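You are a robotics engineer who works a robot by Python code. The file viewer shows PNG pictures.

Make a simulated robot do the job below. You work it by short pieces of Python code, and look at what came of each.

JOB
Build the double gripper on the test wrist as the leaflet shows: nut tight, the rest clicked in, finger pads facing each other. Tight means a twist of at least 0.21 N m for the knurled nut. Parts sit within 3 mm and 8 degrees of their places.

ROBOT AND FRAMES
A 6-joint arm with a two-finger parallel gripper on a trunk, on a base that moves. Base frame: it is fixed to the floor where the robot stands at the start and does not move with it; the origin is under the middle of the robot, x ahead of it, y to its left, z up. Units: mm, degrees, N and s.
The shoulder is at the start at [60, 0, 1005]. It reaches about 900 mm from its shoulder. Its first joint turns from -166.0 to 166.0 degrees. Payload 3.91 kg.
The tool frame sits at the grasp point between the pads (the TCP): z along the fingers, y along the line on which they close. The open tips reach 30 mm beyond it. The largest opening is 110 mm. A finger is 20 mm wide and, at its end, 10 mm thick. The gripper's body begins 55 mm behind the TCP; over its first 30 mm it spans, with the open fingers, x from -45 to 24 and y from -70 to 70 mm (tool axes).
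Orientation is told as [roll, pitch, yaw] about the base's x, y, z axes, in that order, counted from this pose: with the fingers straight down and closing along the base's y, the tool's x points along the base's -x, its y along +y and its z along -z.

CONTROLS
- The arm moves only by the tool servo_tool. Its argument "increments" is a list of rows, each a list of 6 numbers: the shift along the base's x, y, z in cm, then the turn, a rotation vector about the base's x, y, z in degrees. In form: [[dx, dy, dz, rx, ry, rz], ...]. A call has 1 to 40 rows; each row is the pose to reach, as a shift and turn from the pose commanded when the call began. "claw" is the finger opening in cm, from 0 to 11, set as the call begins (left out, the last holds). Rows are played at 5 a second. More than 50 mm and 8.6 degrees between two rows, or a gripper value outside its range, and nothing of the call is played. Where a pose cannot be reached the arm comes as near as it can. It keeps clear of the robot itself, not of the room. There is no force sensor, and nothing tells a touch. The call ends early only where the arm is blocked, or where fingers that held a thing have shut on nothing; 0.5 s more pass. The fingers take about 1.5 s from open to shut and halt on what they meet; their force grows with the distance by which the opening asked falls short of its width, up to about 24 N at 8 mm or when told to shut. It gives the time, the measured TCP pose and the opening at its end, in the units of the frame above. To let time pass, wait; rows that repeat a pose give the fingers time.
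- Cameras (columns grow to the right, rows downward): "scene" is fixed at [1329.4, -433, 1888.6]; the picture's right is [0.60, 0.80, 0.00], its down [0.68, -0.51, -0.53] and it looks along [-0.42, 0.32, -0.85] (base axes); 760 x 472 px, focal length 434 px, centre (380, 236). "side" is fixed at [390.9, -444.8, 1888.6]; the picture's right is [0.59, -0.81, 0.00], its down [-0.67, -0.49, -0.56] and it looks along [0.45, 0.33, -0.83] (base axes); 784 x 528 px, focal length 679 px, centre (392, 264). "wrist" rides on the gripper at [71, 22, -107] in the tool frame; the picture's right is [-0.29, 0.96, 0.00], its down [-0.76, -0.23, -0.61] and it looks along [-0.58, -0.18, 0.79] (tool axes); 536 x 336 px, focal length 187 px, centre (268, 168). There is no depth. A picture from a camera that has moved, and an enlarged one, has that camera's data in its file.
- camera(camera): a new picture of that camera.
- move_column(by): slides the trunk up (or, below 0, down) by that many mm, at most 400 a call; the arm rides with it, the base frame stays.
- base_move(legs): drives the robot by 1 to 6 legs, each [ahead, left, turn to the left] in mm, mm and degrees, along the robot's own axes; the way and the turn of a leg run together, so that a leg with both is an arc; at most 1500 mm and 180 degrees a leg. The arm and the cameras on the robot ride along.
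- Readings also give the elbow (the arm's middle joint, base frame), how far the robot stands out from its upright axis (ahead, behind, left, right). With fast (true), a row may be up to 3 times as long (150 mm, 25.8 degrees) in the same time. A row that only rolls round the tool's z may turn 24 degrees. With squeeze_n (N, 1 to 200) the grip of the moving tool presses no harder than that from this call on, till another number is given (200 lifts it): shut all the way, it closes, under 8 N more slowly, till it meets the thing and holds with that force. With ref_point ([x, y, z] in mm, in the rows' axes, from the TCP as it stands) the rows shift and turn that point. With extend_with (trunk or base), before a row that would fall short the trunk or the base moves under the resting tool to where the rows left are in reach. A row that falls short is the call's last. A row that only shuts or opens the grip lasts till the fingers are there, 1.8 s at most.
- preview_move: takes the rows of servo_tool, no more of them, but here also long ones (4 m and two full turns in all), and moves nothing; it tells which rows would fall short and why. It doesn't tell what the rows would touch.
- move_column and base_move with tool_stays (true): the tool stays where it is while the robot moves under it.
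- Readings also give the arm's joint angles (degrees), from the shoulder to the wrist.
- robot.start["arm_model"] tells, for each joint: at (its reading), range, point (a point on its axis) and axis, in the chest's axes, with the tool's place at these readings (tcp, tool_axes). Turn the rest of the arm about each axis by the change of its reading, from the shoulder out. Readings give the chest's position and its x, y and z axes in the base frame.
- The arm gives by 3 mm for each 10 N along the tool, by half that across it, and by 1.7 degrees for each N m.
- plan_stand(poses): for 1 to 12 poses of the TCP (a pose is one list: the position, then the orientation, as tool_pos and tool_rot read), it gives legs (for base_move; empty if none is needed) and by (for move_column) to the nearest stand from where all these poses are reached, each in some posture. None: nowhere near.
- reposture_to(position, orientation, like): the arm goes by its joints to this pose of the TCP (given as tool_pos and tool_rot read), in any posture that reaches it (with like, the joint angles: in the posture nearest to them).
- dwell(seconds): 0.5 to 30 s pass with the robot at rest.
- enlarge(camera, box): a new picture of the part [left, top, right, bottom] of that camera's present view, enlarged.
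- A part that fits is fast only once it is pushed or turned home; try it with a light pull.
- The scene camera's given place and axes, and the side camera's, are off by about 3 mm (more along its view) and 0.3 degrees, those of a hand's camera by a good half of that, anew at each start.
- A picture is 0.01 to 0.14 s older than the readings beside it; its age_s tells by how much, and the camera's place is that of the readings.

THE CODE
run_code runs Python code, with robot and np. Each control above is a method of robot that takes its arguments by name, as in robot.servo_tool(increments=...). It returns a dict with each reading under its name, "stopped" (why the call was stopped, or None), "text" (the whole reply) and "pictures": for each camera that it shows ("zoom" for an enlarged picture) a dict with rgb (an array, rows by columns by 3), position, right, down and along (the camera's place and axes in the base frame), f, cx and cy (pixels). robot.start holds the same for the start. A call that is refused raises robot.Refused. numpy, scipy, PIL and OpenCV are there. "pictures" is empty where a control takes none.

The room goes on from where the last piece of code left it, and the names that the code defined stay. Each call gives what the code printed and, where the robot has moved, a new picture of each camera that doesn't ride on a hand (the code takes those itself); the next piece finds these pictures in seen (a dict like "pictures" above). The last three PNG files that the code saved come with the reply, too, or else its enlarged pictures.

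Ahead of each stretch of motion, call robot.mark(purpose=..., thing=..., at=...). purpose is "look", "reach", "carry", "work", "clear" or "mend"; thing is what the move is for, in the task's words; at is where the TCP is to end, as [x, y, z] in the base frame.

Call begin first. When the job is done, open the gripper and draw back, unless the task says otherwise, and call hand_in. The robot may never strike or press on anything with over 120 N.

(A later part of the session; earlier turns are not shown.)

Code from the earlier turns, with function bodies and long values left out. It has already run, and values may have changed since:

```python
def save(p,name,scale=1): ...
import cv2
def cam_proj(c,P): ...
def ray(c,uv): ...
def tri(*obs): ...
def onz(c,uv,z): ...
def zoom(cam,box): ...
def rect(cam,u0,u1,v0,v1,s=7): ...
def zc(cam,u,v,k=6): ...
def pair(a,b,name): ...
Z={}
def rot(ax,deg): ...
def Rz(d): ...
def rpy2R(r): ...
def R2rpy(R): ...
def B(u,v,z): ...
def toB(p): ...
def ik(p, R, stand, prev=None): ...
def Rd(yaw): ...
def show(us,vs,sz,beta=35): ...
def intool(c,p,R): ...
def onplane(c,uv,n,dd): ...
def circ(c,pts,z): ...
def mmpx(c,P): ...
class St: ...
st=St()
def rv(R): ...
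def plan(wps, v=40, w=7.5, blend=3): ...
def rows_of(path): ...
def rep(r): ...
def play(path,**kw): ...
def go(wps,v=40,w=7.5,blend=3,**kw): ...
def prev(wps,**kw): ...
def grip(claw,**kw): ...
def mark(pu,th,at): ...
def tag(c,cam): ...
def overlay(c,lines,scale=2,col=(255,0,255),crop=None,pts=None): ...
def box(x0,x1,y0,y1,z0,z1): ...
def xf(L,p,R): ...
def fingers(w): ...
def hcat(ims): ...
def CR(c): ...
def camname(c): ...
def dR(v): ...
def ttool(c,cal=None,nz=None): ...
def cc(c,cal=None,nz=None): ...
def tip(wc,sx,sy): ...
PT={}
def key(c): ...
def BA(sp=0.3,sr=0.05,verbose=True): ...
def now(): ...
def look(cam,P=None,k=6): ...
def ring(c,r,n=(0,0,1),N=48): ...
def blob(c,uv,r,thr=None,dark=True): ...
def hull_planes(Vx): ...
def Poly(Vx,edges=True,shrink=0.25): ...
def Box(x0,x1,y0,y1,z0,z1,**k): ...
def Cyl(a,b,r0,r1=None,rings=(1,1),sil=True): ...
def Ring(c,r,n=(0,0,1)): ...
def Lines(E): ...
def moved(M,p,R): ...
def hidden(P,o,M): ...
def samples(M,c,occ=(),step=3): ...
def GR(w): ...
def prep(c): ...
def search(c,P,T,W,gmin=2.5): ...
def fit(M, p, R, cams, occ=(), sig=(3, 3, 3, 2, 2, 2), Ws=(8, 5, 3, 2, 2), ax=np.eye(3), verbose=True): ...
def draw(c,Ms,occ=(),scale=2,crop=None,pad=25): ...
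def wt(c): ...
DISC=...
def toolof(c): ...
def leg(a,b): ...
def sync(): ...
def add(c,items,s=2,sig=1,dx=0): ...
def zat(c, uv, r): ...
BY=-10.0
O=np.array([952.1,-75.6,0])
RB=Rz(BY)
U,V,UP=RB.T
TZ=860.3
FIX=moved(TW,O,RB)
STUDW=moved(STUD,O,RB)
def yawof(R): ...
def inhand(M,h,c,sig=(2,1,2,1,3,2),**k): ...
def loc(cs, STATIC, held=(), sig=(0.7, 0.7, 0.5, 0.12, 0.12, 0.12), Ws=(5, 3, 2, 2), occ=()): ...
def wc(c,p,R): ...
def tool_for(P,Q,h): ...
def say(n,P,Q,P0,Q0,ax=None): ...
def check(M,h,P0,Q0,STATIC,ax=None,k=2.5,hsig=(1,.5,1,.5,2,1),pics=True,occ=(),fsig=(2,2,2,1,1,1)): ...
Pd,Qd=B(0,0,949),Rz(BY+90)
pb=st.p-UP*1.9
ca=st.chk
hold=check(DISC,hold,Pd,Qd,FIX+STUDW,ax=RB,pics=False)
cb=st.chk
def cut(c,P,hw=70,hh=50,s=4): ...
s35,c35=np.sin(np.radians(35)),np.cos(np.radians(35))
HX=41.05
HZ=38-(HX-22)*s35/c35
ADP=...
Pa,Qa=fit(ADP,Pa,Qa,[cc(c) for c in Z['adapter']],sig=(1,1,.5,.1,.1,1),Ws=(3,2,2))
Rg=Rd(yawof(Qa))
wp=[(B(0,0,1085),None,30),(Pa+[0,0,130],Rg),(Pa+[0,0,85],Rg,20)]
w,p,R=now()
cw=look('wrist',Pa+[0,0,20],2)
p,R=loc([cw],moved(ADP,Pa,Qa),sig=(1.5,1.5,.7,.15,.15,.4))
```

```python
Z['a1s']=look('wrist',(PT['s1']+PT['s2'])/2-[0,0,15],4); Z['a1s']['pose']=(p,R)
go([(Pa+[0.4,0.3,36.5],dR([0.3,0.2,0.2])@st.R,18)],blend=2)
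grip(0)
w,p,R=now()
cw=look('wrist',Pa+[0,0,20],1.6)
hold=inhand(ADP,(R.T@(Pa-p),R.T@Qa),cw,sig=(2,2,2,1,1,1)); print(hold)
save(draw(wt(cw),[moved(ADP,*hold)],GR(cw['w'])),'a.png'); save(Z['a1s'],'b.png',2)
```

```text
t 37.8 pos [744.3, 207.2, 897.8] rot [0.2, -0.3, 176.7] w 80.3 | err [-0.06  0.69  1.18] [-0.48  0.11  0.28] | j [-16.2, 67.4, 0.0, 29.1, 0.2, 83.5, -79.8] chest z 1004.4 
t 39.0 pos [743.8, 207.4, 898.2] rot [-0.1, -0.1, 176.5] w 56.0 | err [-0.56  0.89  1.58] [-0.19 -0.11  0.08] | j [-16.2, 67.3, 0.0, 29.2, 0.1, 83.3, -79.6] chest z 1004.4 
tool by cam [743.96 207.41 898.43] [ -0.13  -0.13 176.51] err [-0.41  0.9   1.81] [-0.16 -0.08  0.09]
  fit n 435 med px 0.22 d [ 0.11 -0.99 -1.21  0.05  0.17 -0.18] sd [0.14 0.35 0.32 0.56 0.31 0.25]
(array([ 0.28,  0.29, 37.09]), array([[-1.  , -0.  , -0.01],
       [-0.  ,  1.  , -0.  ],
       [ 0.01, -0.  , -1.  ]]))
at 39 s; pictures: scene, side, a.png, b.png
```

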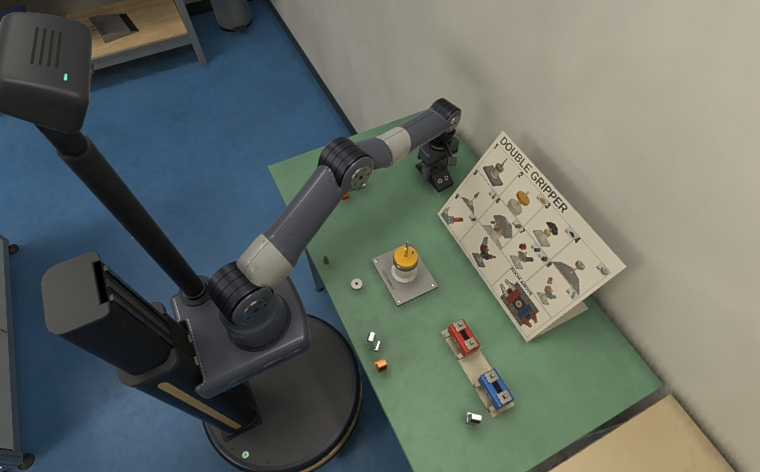

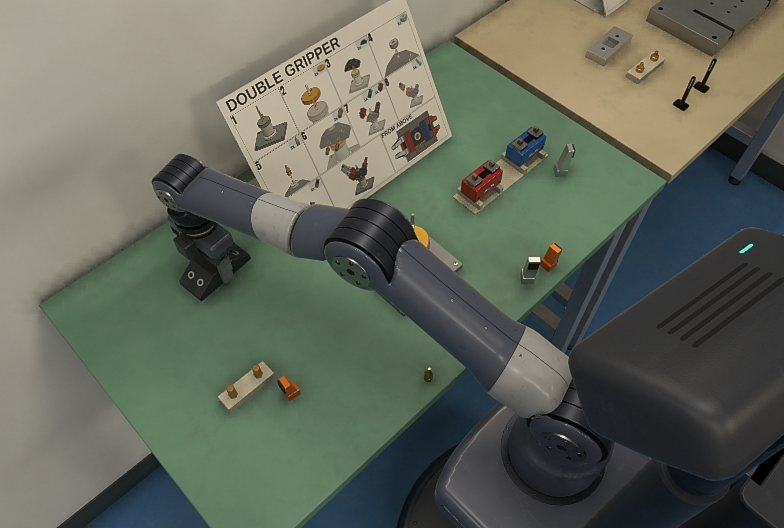

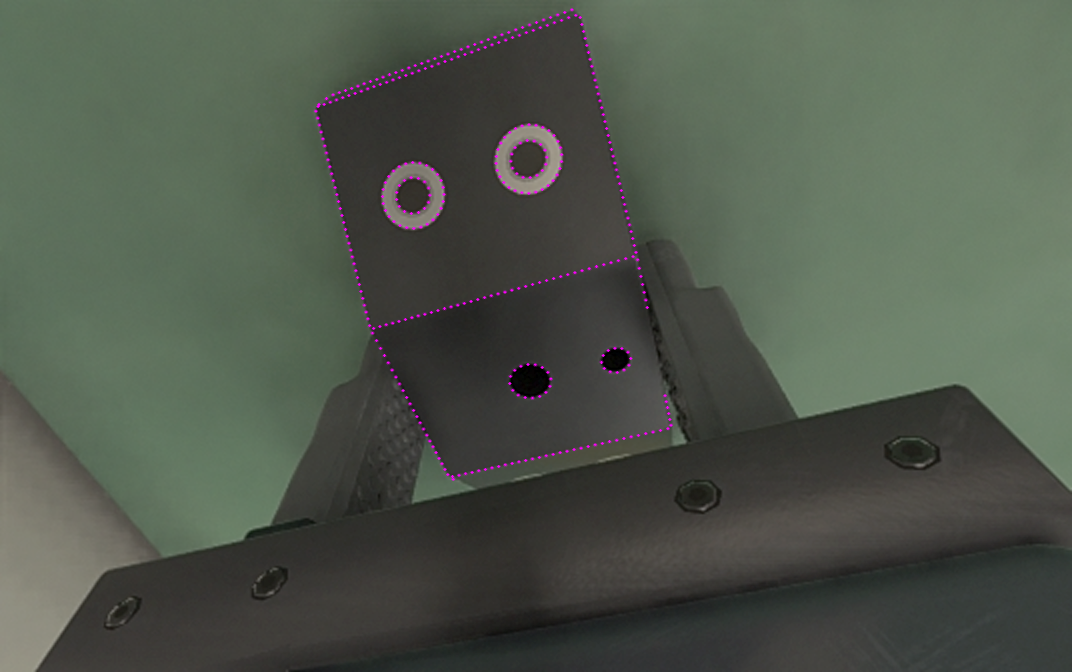

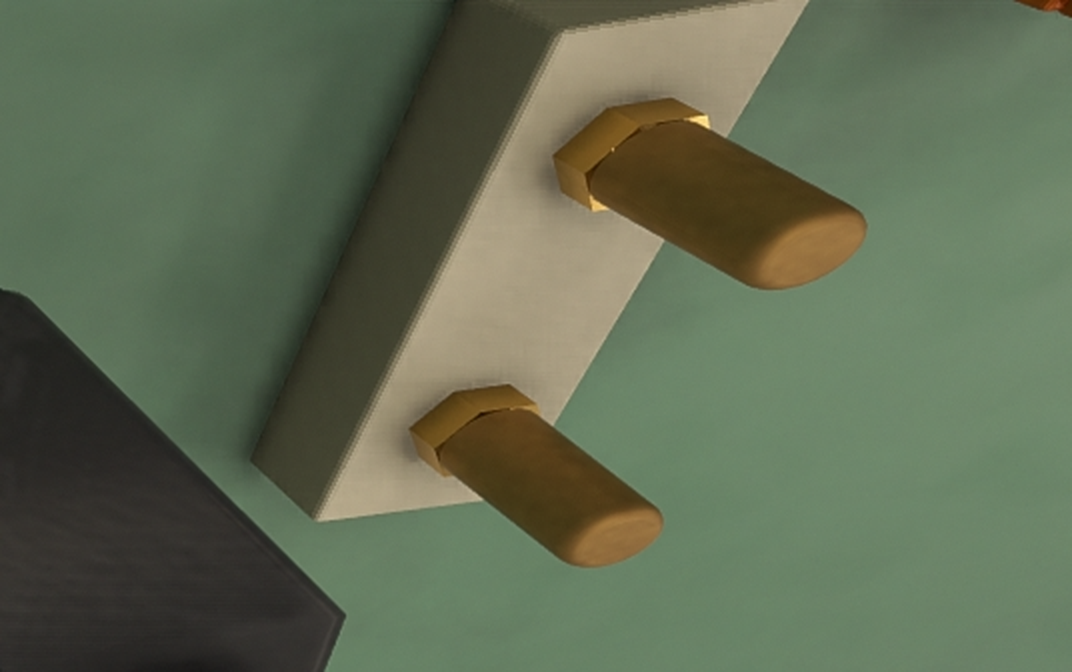

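```python
Pt,Qt=B(0,0,959.2),RB
FIX2=FIX+STUDW+moved([Cyl([0,0,949.6],[0,0,959.2],29,rings=(0,0),sil=False)],O,RB)
p,R=tool_for(B(0,0,1033),Qt,hold); R=Rd(BY)
wp=[(st.p+[0,-5,65],None,20),(B(-170,90,1075),Rd(83)),(p+UP*25,R),(p,R,10)]
prev(wp); mark('carry','black adapter',p-UP*74)
go(wp,w=8.2)
hold=check(ADP,hold,Pt,Qt,FIX2,ax=RB,k=1.5,hsig=(1,.5,1,.5,3,.5))
```

```text
34 would fall short: row 30, 31, 32, 33, 34 (row 30: joint 6 at its end (1 is at the shoulder); short by 4.0 mm and 108.0 degrees; another posture of the arm reaches the last pose; with extend_with the robot looks for a place from which the rows are in reach)
t 46.2 pos [951.9, -76.3, 1071.5] rot [0.1, 0.0, -9.8] w 56.0 | err [-0.23 -0.41  1.41] [ 0.1  -0.02  0.2 ] | j [9.8, 14.8, 0.0, 85.2, -0.1, 79.9, 80.7] chest z 1004.3 
  fit n 393 med px 0.25 d [-0.03  0.01  0.12  0.02 -0.   -0.08] sd [0.14 0.24 0.32 0.37 0.33 0.2 ]
in hand [ 0.25  0.31 37.21] [  -0.5   -0.  -100. ]
readings off [-0.03 -0.62 74.96] rot [0.08 0.31 0.13]
commanded off [-0.16  0.03 73.68] rot [ 0.    0.31 -0.03]
  fit n 114 med px 0.08 d [ 0.22 -0.   -0.04  0.    0.02 -0.02] sd [0.41 0.43 0.49 0.1  0.1  0.11]
hand cam off [ 0.2  -0.61 74.92] rot [0.08 0.29 0.12]
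  fit n 1138 med px 0.47 d [ 0.44 -0.14 -1.08  0.03 -0.39  0.05] sd [0.12 0.1  0.1  0.19 0.18 0.1 ]
fixed cams off [ 0.65 -0.68 73.84] rot [ 0.18 -0.09  0.16]
at 46 s; pictures: scene, side, chk.png
```

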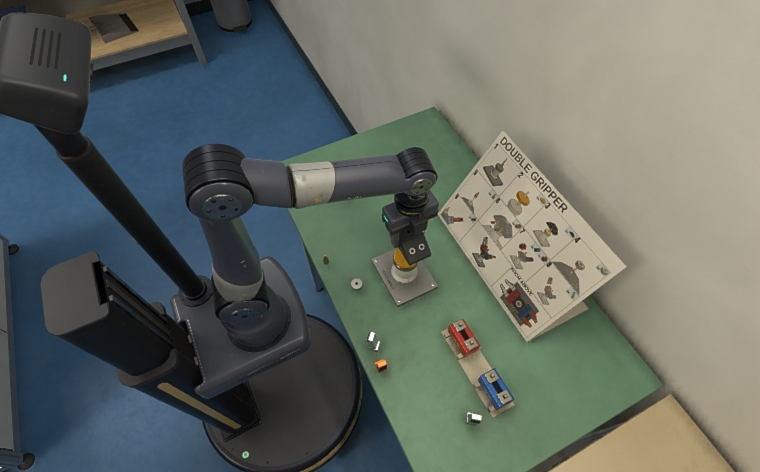

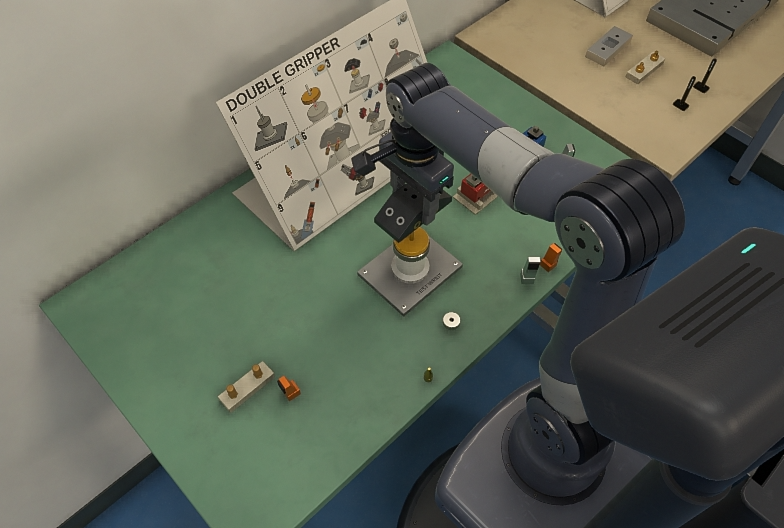

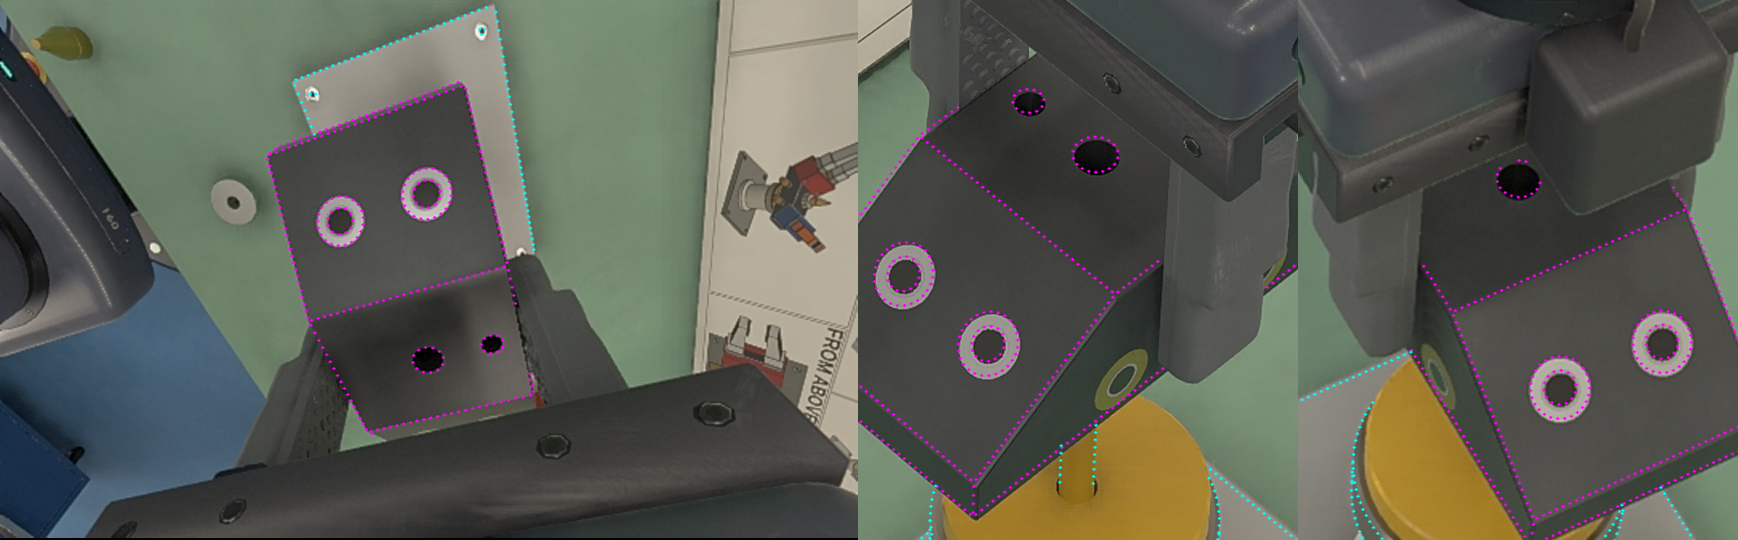

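```python
def rows_of(path):
    out=[];last=np.zeros(3)
    for p,R in path:
        r=rv(R@st.R.T); n=np.linalg.norm(r)
        if n>1e-6:
            r2=r*(n-360)/n
            if np.linalg.norm(r2-last)<np.linalg.norm(r-last): r=r2
        last=r; out.append([float(x) for x in np.r_[(p-st.p)/10,r]])
    return out
p0=st.p-U*0.5+V*0.55
go([(p0-UP*4,None,4),(p0-UP*22,None,7),(p0-UP*38,None,5)],blend=1)
hold=check(ADP,hold,Pt,Qt,FIX2,ax=RB,k=1.5,hsig=(1,.5,1,.5,3,.5))
```

```text
t 48.3 pos [952.4, -74.6, 1032.1] rot [0.2, 0.0, -9.8] w 56.0 | err [0.67 0.66 0.01] [ 0.2  -0.03  0.2 ] | j [9.7, 16.8, 0.0, 89.6, -0.1, 73.4, 80.8] chest z 1004.3 
  fit n 392 med px 0.25 d [-0.01  0.01 -0.02  0.01 -0.03 -0.04] sd [0.14 0.24 0.32 0.37 0.33 0.2 ]
in hand [ 0.24  0.32 37.19] [  -0.5    0.  -100. ]
readings off [ 0.23  1.09 36.05] rot [0.12 0.25 0.19]
commanded off [-0.66  0.59 35.7 ] rot [-0.01  0.28  0.01]
  fit n 122 med px 0.20 d [-0.43  0.66 -0.1  -0.06 -0.03 -0.01] sd [0.35 0.39 0.49 0.11 0.11 0.11]
hand cam off [-0.22  0.39 35.95] rot [0.07 0.29 0.18]
  fit n 1085 med px 0.50 d [ 0.   -0.54 -0.46  0.08 -0.17 -0.05] sd [0.15 0.1  0.11 0.21 0.22 0.11]
fixed cams off [-0.12 -0.14 35.49] rot [0.18 0.14 0.12]
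at 48 s; pictures: scene, side, chk.png
```

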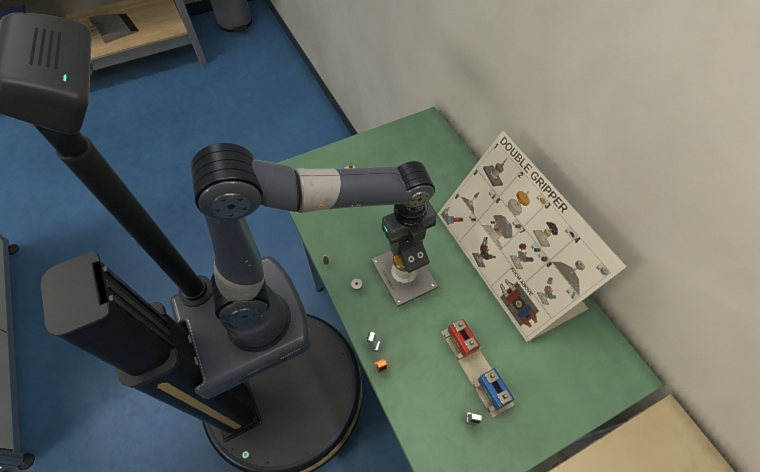

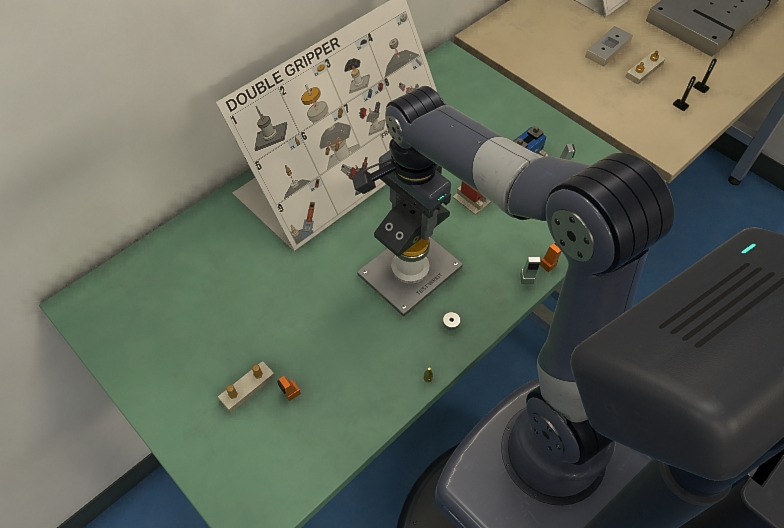

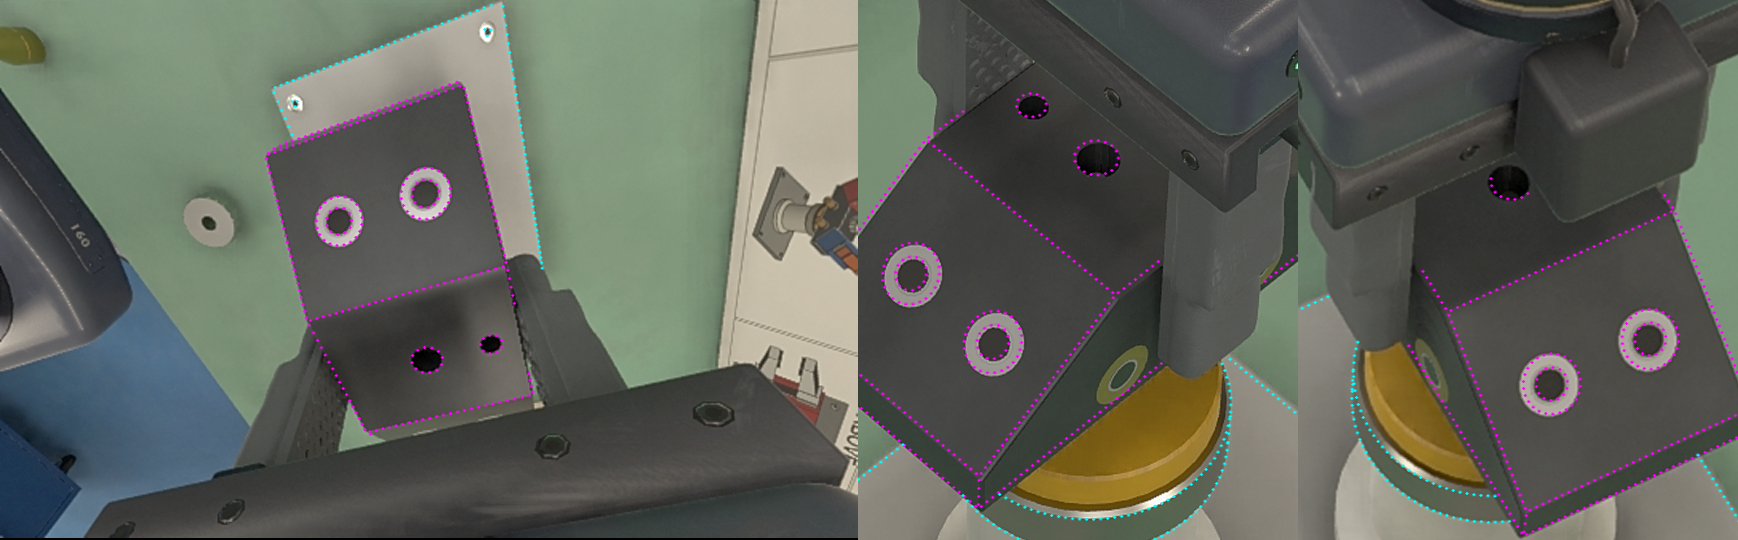

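```python
pb=st.p-UP*35.6+U*0.1
go([(pb+UP*15,None,8),(pb,None,5),(pb-UP*7,None,3)],blend=1)
hold=check(ADP,hold,Pt,Qt,FIX2,ax=RB,k=1.5,hsig=(1,.5,1,.5,3,.5))
```

```text
t 50.3 pos [952.6, -75.4, 999.1] rot [0.1, -0.1, -9.8] w 56.0 | err [ 0.77 -0.12  9.61] [ 0.08 -0.12  0.2 ] | j [9.7, 19.3, 0.0, 93.0, -0.2, 67.6, 80.9] chest z 1004.8 
  fit n 385 med px 0.26 d [-0.01  0.03 -0.07  0.02 -0.04 -0.01] sd [0.14 0.24 0.34 0.38 0.34 0.2 ]
in hand [ 0.23  0.35 37.13] [  -0.4    0.  -100. ]
readings off [0.67 1.08 2.03] rot [-0.    0.11  0.23]
commanded off [-0.55  0.62 -6.84] rot [-0.02  0.24  0.02]
  fit n 161 med px 0.17 d [-0.46  0.89 -0.11 -0.04 -0.02 -0.02] sd [0.28 0.22 0.47 0.09 0.11 0.11]
hand cam off [0.2  0.17 1.92] rot [-0.04  0.13  0.21]
  fit n 1044 med px 0.55 d [ 0.2  -0.21 -1.49  0.12 -0.04 -0.05] sd [0.16 0.11 0.12 0.22 0.24 0.11]
fixed cams off [ 0.43 -0.01  0.43] rot [0.08 0.11 0.16]
at 50 s; pictures: scene, side, chk.png
```

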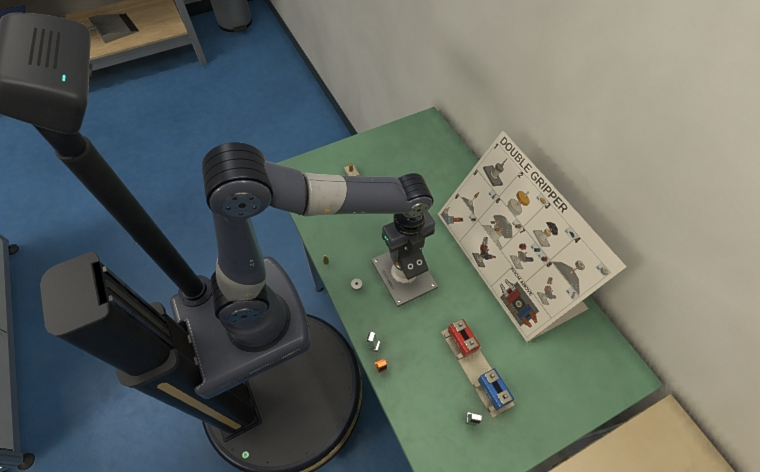

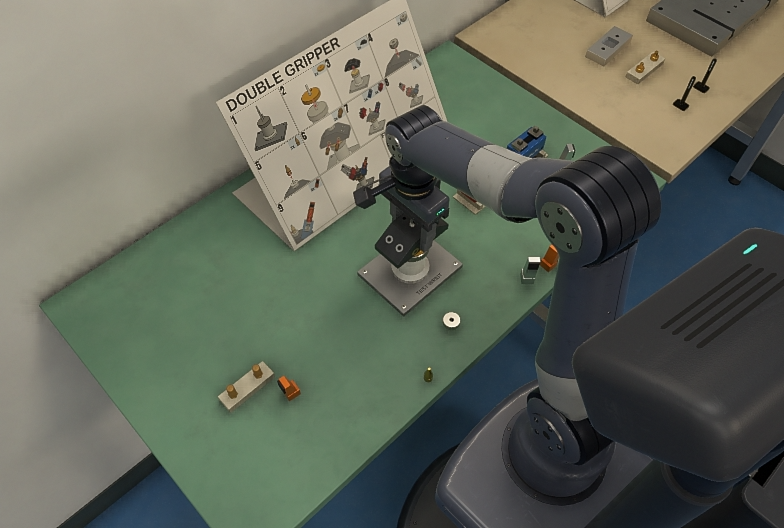

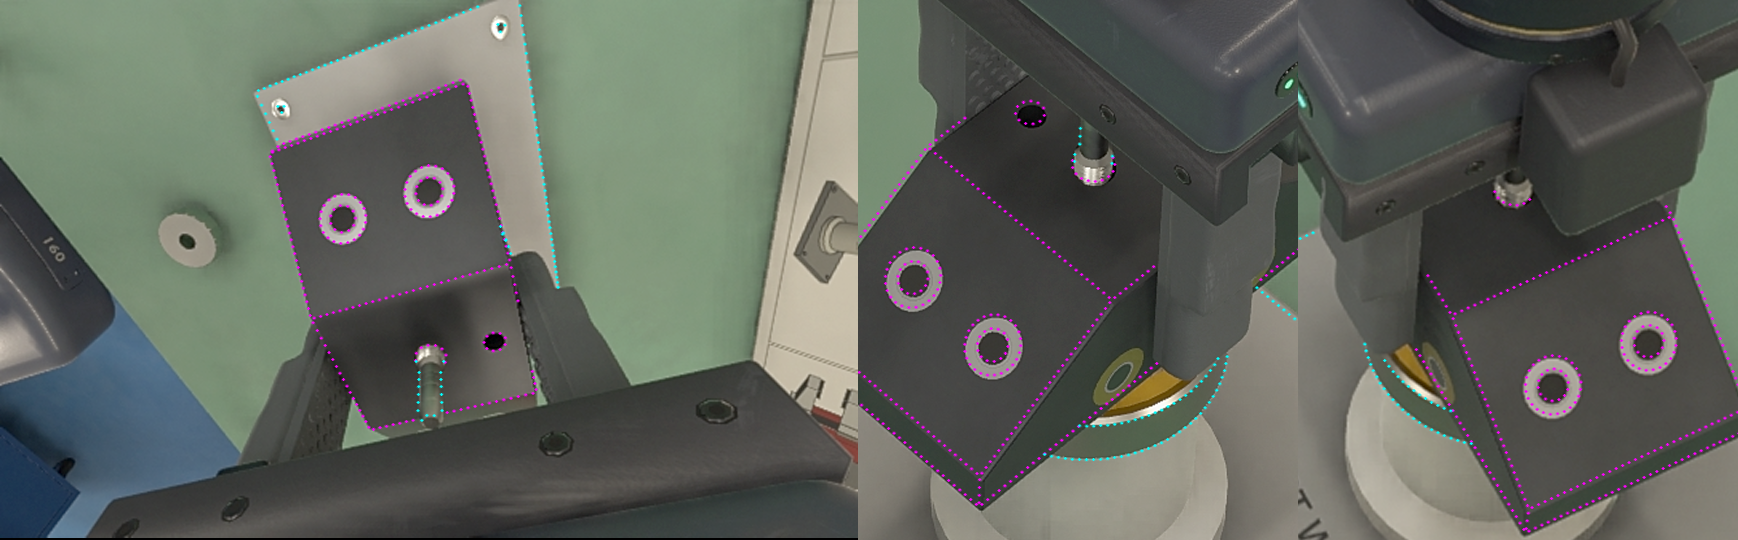

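```python
mark('work','black adapter',pb)
ca=st.chk
go([(pb+UP*2.0,None,4)],blend=1)
hold=check(ADP,hold,Pt,Qt,FIX2,ax=RB,k=1.5,hsig=(1,.5,1,.5,3,.5),pics=False); cb=st.chk
save(hcat([cut(cc(x['cf'][0]),B(-10,-25,962),100,60) for x in(ca,cb)]),'a.png')
cn=look('wrist',PT['nut']-[0,0,6],6); save(cn,'b.png',1.5)
```

```text
t 51.4 pos [951.8, -74.6, 998.3] rot [0.1, 0.0, -9.8] w 56.0 | err [-0.03  0.68 -0.19] [ 0.1  -0.02  0.2 ] | j [9.6, 19.1, 0.0, 93.0, -0.1, 67.8, 80.9] chest z 1004.0 
  fit n 381 med px 0.25 d [ 0.   -0.    0.   -0.02  0.02  0.  ] sd [0.14 0.24 0.35 0.38 0.34 0.21]
in hand [ 0.24  0.35 37.13] [  -0.5    0.  -100. ]
readings off [-0.52  1.24  2.46] rot [0.11 0.27 0.19]
commanded off [-0.56  0.62  2.16] rot [-0.01  0.26  0.02]
  fit n 166 med px 0.18 d [-0.14  1.04 -0.15 -0.06  0.   -0.01] sd [0.28 0.21 0.47 0.09 0.11 0.11]
hand cam off [-0.65  0.16  2.31] rot [0.05 0.27 0.17]
  fit n 1025 med px 0.53 d [ 0.19 -0.06 -1.17 -0.02  0.04 -0.08] sd [0.15 0.1  0.12 0.22 0.23 0.11]
fixed cams off [-0.45  0.14  1.14] rot [0.02 0.31 0.1 ]
at 51 s; pictures: scene, side, a.png, b.png
```

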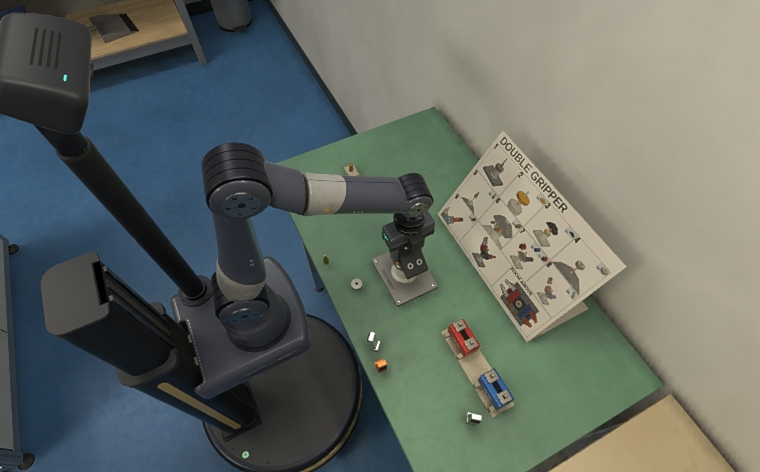

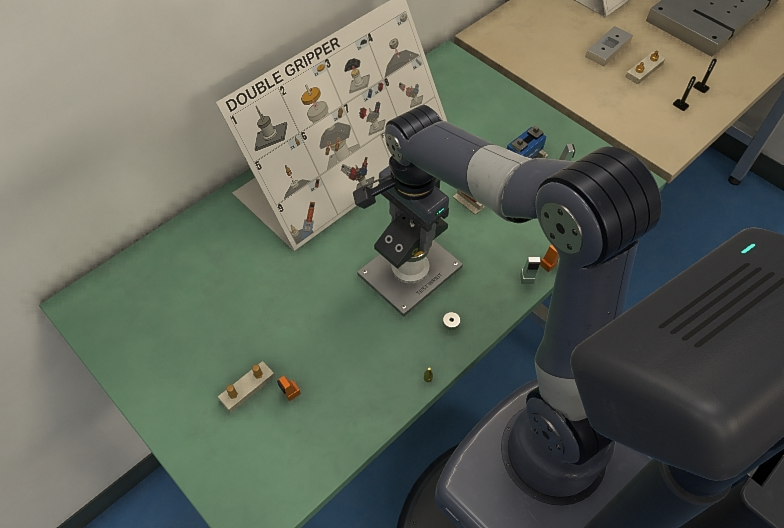

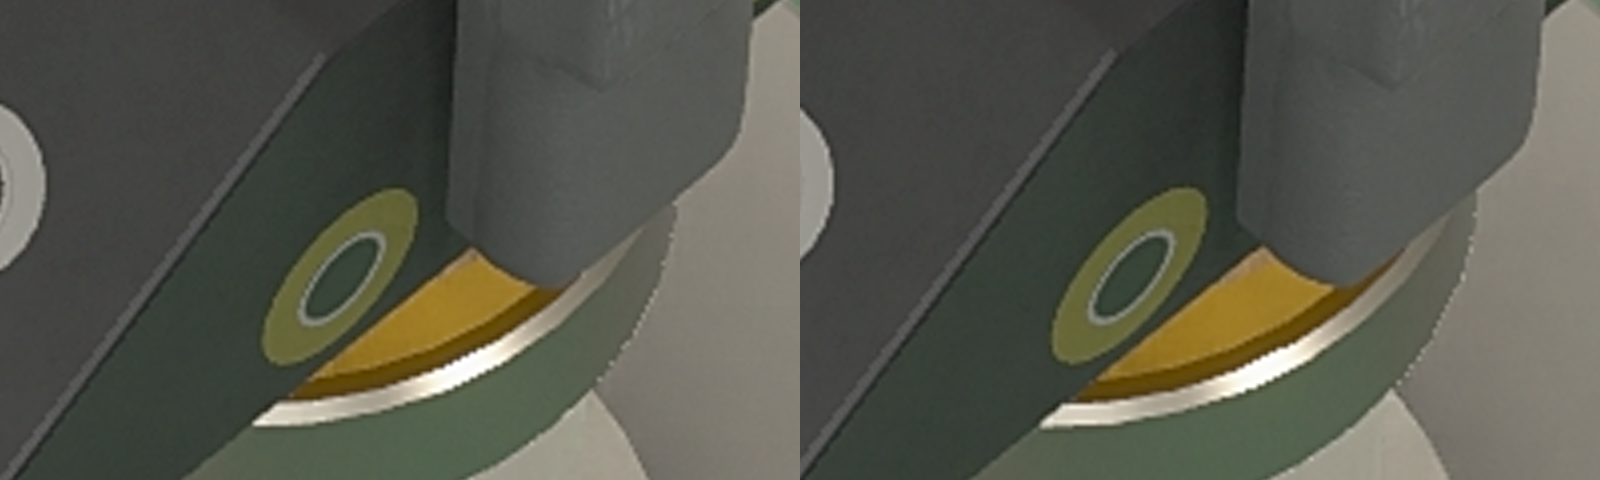

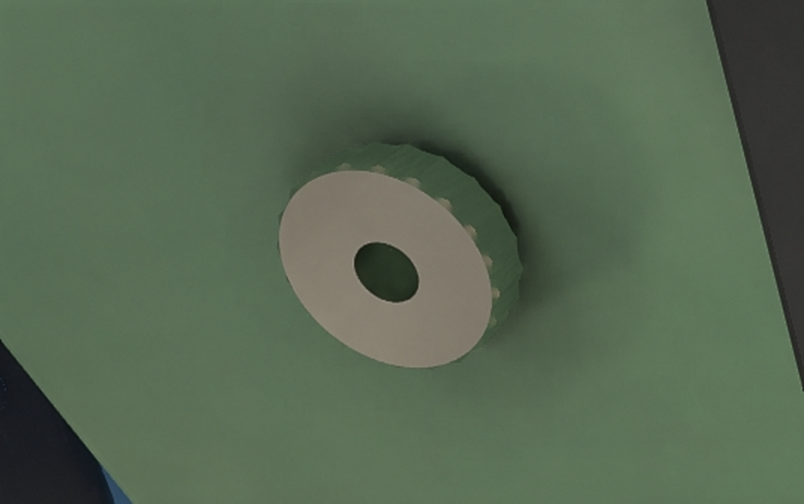

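```python
print(PT['nut'],PT['noz'])
mark('clear','black adapter',B(0,0,1075))
play([(st.p-UP*0.9+U*0.3,st.R)]*3,claw=7.0)
NUT=[Cyl([0,0,3],[0,0,14],14.3,rings=(0,1),sil=False),Ring([0,0,14],4.3),Cyl([0,0,3],[0,0,13],14.7,rings=(0,0),sil=False)]
Pn=np.r_[PT['nut'][:2],TZ]
wp=[(B(0,0,1078),None,25),(np.r_[Pn[:2],1050],Rd(55)),(np.r_[Pn[:2],935],Rd(110))]
prev(wp,w=8.2); mark('reach','knurled nut',Pn+UP*32.8)
go(wp,w=8.2)
w,p,R=now()
cw=look('wrist',Pn+UP*10,3)
NUT=NUT[:2]
a,b=fit(NUT,Pn,np.eye(3),[wc(cw,p,R)],sig=(2,2,.3,.1,.1,.1)); print('nut',a,'nut-tool',a-p)
cs=[look('side',B(0,0,985)),look('scene',B(0,0,985))]; Z['adp_on']=cs
save(hcat([draw(wc(cw,p,R),[moved(NUT,a,b)],scale=1.3),w['rgb']]),'a.png'); pair(*cs,'b.png')
```

```text
[ 905.64 -195.13  874.77] [ 799.01 -220.57  895.44]
t 52.4 pos [952.4, -73.6, 998.8] rot [0.1, 0.0, -9.8] w 70.0 | err [0.27 1.73 1.21] [ 0.1  -0.02  0.2 ] | j [9.7, 19.2, 0.0, 93.0, -0.1, 67.7, 80.8] chest z 1004.2 
21 every row is in reach
t 57.0 pos [906.8, -194.4, 935.8] rot [-0.1, 0.2, 109.9] w 70.0 | err [1.16 0.73 0.8 ] [-0.15 -0.16 -0.1 ] | j [8.6, 7.2, 0.0, 120.4, -0.2, 52.4, -37.8] chest z 1004.2 
tool by cam [ 906.23 -194.21  935.54] [ -0.09   0.18 109.91] err [0.59 0.92 0.54] [-0.14 -0.15 -0.09]
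  fit n 115 med px 0.18 d [ 0.99  1.73  0.06  0.    0.   -0.  ] sd [0.12 0.17 0.29 0.1  0.1  0.1 ]
nut [ 906.63 -193.4   860.36] nut-tool [  0.4    0.81 -75.17]
at 57 s; pictures: scene, side, a.png, b.png
```

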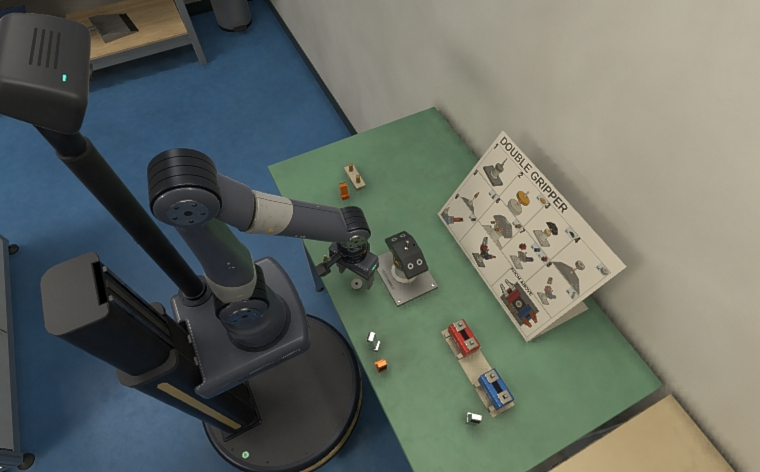

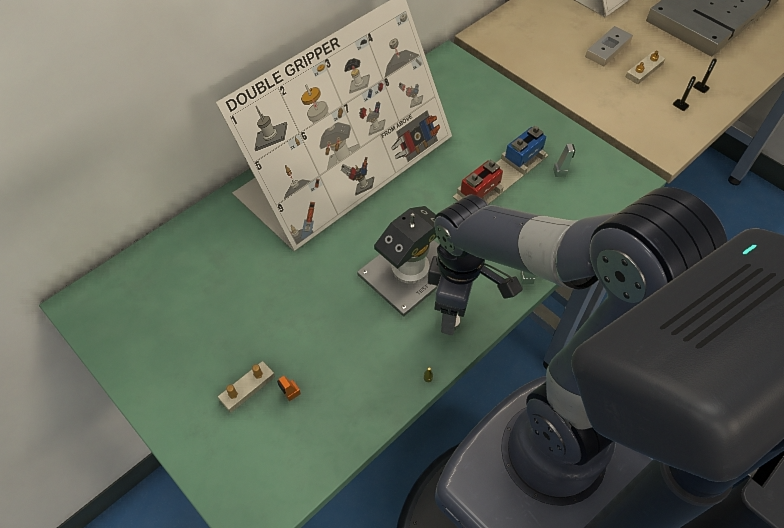

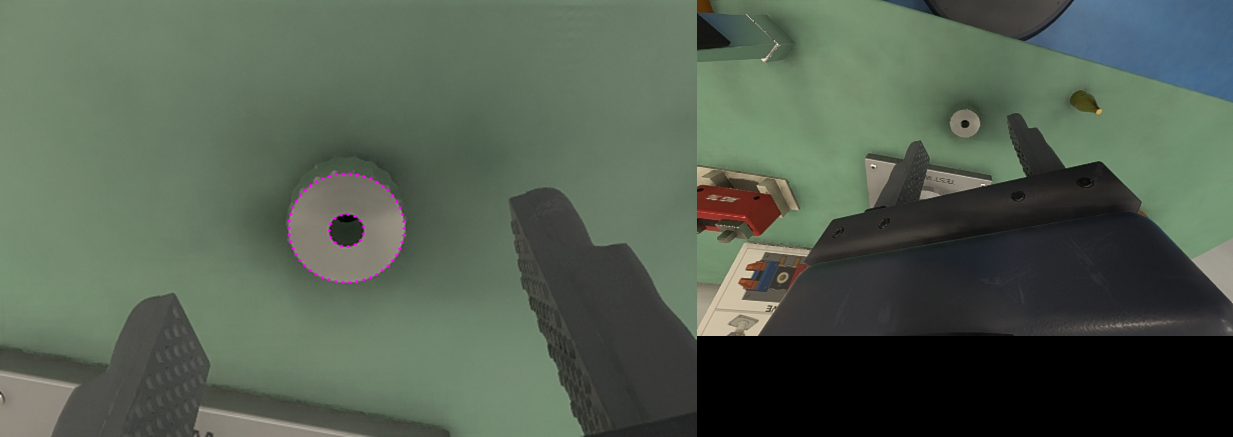

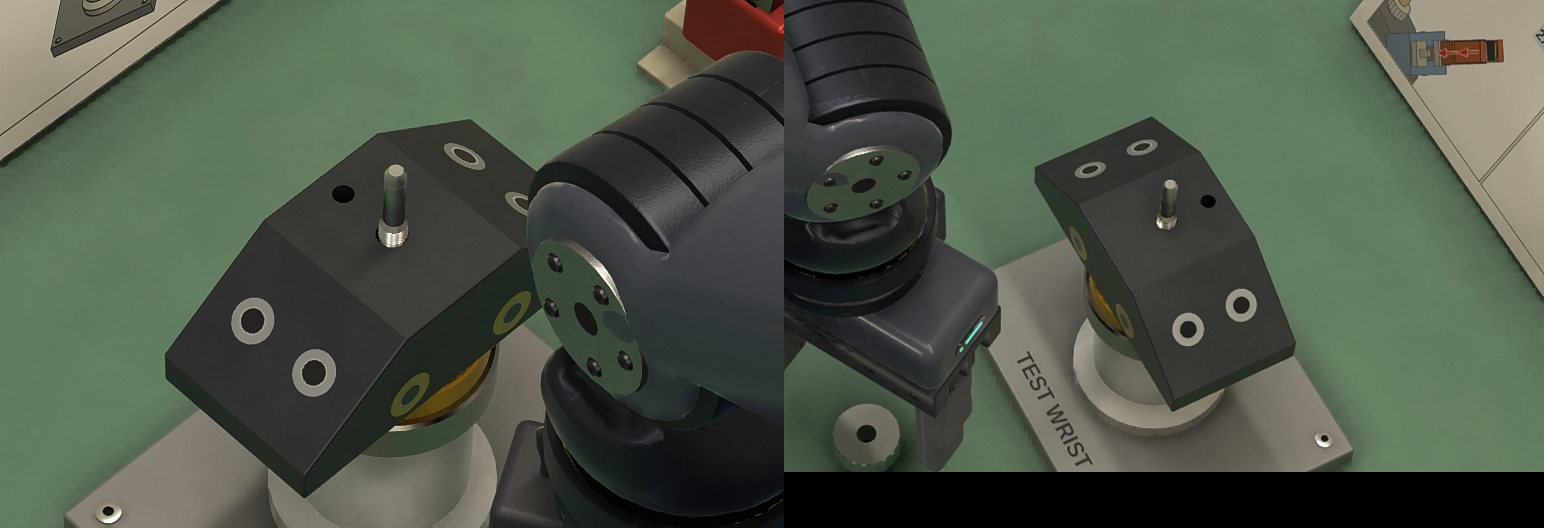

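```python
PA,QA=fit(ADP,B(0,0,959.6),RB,[cc(c) for c in Z['adp_on']],sig=(1,1,1,.1,.1,1),Ws=(4,3,2,2)); print(toB(PA),yawof(QA))
for c,uvs in((cc(Z['adp_on'][0]),[(410,395),(512,313)]),(cc(Z['adp_on'][1]),[(1078-784,244),(1125-784,321)])):
    for uv in uvs: print(QA.T@(onplane(c,uv,QA[:,1],PA@QA[:,1]-27.6)-PA))
go([(np.r_[st.p[:2]+[0.4,0.8],892.2],None,18)],blend=2,claw=4.4)
grip(0)
w,p,R=now()
cw=look('wrist',Pn+UP*10,4)
hold=inhand(NUT,(np.array([0,0,p[2]-TZ]),R.T),cw,sig=(2,1,.5,.2,.2,.1)); print(hold[0])
save(draw(wt(cw),[moved(NUT,*hold)],GR(cw['w']),1.5),'a.png')
assert 24<cw['w']<32
mark('carry','knurled nut',B(0,0,1037))
Rn=Rd(232); pe=B(0,0,1032)-Rn@hold[0]
wp=[(st.p+UP*120,Rd(145)),(B(-12,-55,1082),Rd(185)),(pe+UP*20,Rn),(pe,Rn,10)]
prev(wp,w=8.2)
go(wp,w=8.2)
FIX3=FIX2+moved(ADP,PA,QA)
hold=check(NUT,hold,B(0,0,997.6),Rn@hold[1],FIX3,ax=RB,k=2.2,hsig=(.5,.3,.3,.3,1.5,.1),fsig=(2,2,1,.3,.3,.1))
```

```text
fit n 1636 med px 0.47 d [-0.2   0.24  0.33  0.02 -0.02  0.24] sd [0.06 0.06 0.08 0.09 0.07 0.07]
[ -0.24   0.21 959.93] -9.764671249108877
[-19.41 -27.6    9.06]
[ 20.72 -27.6    8.96]
[-21.21 -27.6    7.58]
[ 19.21 -27.6    8.5 ]
t 58.3 pos [905.5, -193.0, 893.9] rot [-0.1, 0.2, 109.9] w 44.0 | err [-0.54  1.33  1.7 ] [-0.15 -0.16 -0.1 ] | j [8.7, 13.8, 0.0, 123.3, -0.2, 43.1, -37.7] chest z 1004.2 
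t 59.5 pos [905.5, -193.2, 893.9] rot [0.0, 0.2, 109.9] w 29.1 | err [-0.54  1.13  1.7 ] [-0.19 -0.07 -0.1 ] | j [8.7, 13.8, 0.0, 123.3, -0.2, 43.1, -37.7] chest z 1004.2 
tool by cam [ 906.14 -193.52  893.77] [ -0.06   0.21 109.86] err [0.1  0.81 1.57] [-0.18 -0.13 -0.14]
  fit n 164 med px 0.16 d [-0.41  0.09 -0.23  0.02 -0.02 -0.  ] sd [0.22 0.11 0.35 0.2  0.19 0.1 ]
[-0.41  0.09 33.25]
20 every row is in reach
t 64.1 pos [951.9, -75.5, 1065.1] rot [0.2, 0.1, -127.8] w 29.1 | err [-0.38 -0.28 -0.15] [-0.04 -0.22  0.2 ] | j [9.6, 15.3, 0.0, 85.7, -0.2, 79.0, -161.0] chest z 1004.2 
  fit n 89 med px 0.18 d [ 0.04 -0.01  0.01  0.01  0.07 -0.  ] sd [0.28 0.16 0.27 0.29 0.92 0.1 ]
in hand [-0.37  0.08 33.26] [   0.3   -0.1 -100. ]
readings off [ 0.03 -0.01 34.33] rot [ 0.09 -0.23  0.14]
commanded off [ 0.01  0.04 34.39] rot [ 0.07 -0.03  0.  ]
  fit n 601 med px 0.44 d [ 0.89  0.   -0.62 -0.02 -0.09 -0.01] sd [0.19 0.16 0.3  0.08 0.09 0.09]
hand cam off [-0.37 -0.74 33.71] rot [ 0.18 -0.25  0.13]
  fit n 100 med px 0.14 d [ 0.5   0.66  0.09 -0.03  0.05  0.  ] sd [0.63 0.42 0.92 0.29 0.28 0.1 ]
fixed cams off [ 0.01 -0.   33.79] rot [ 0.14 -0.2   0.13]
at 64 s; pictures: scene, side, a.png, chk.png
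```

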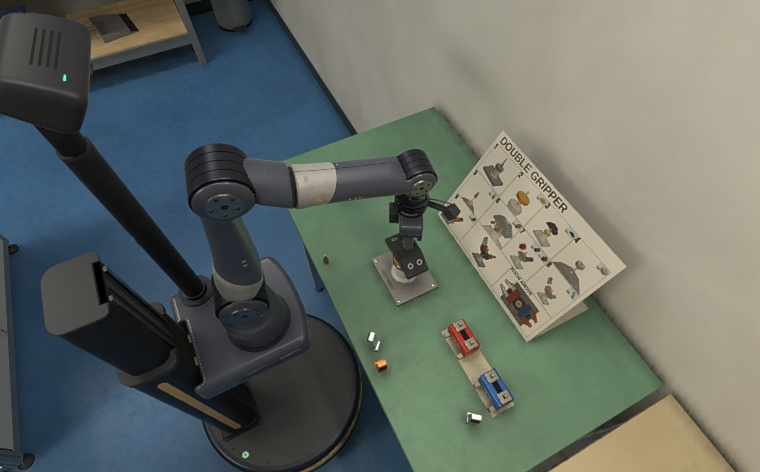

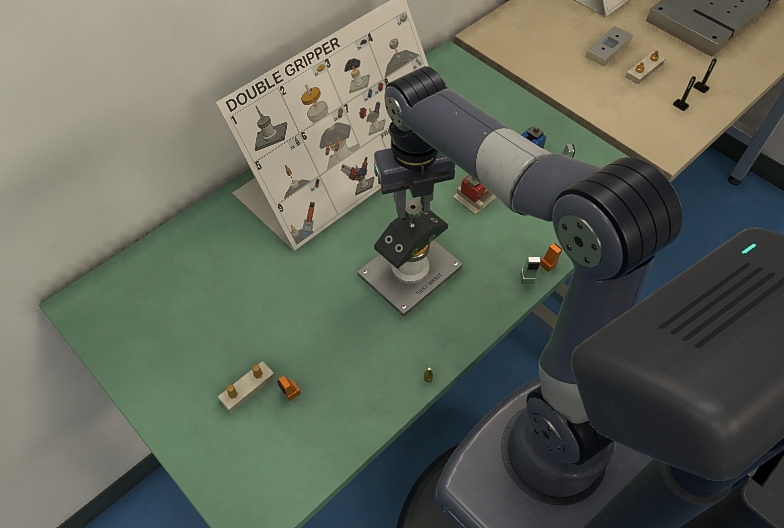

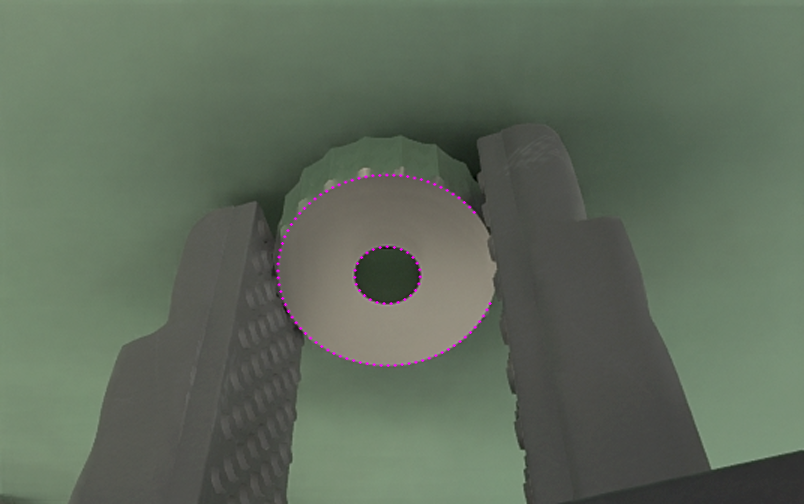

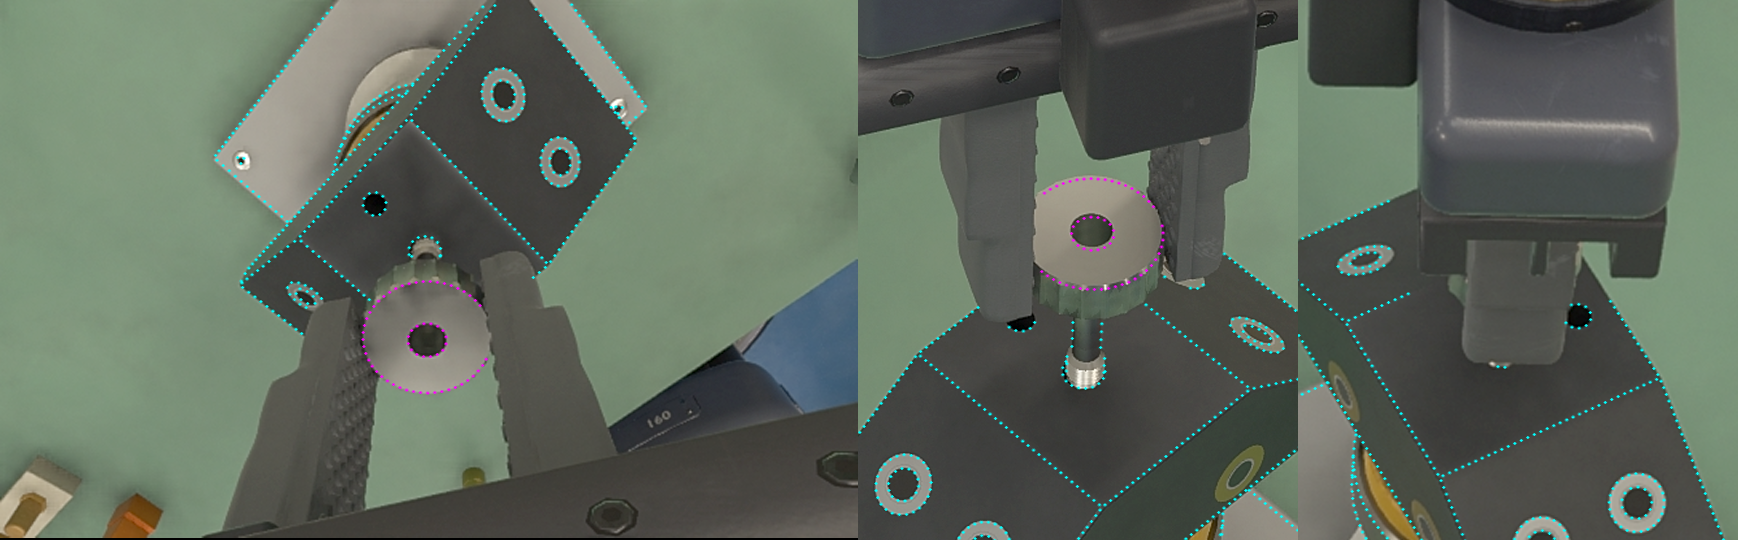

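```python
p0=st.p+U*0.1+V*0.25
go([(p0-UP*22,None,7),(p0-UP*29,None,3)],blend=1)
def nchk(pics=True):
    global hold
    hold=check(NUT,hold,B(0,0,997.8),st.R@hold[1],FIX3,ax=RB,k=2.6,hsig=(.7,.3,1,.3,1,.1),fsig=(1,1,1,.3,.3,.1),pics=pics)
nchk()
```

```text
t 65.5 pos [951.1, -74.8, 1037.7] rot [0.2, 0.1, -127.9] w 29.1 | err [-1.32  0.19  1.45] [-0.04 -0.22  0.1 ] | j [9.7, 16.7, 0.0, 88.9, -0.2, 74.3, -160.9] chest z 1004.2 
  fit n 100 med px 0.22 d [ 0.12  0.03  0.02  0.02 -0.18 -0.  ] sd [0.4  0.16 0.58 0.29 0.74 0.1 ]
in hand [-0.25  0.11 33.27] [   0.6   -0.  -100. ]
readings off [-0.29  0.58  6.04] rot [-0.08 -0.1   0.08]
commanded off [0.19 0.38 5.17] rot [-0.14  0.1   0.  ]
  fit n 747 med px 0.46 d [ 0.95 -0.56 -0.57  0.03 -0.14  0.  ] sd [0.14 0.1  0.2  0.07 0.08 0.07]
hand cam off [-0.18 -0.46  5.46] rot [ 0.03 -0.19  0.08]
  fit n 83 med px 0.17 d [ 0.42  0.51  0.47 -0.01  0.02  0.  ] sd [0.52 0.35 0.79 0.29 0.29 0.1 ]
fixed cams off [0.14 0.12 5.93] rot [ 0.01 -0.18  0.08]
at 66 s; pictures: scene, side, chk.png
```

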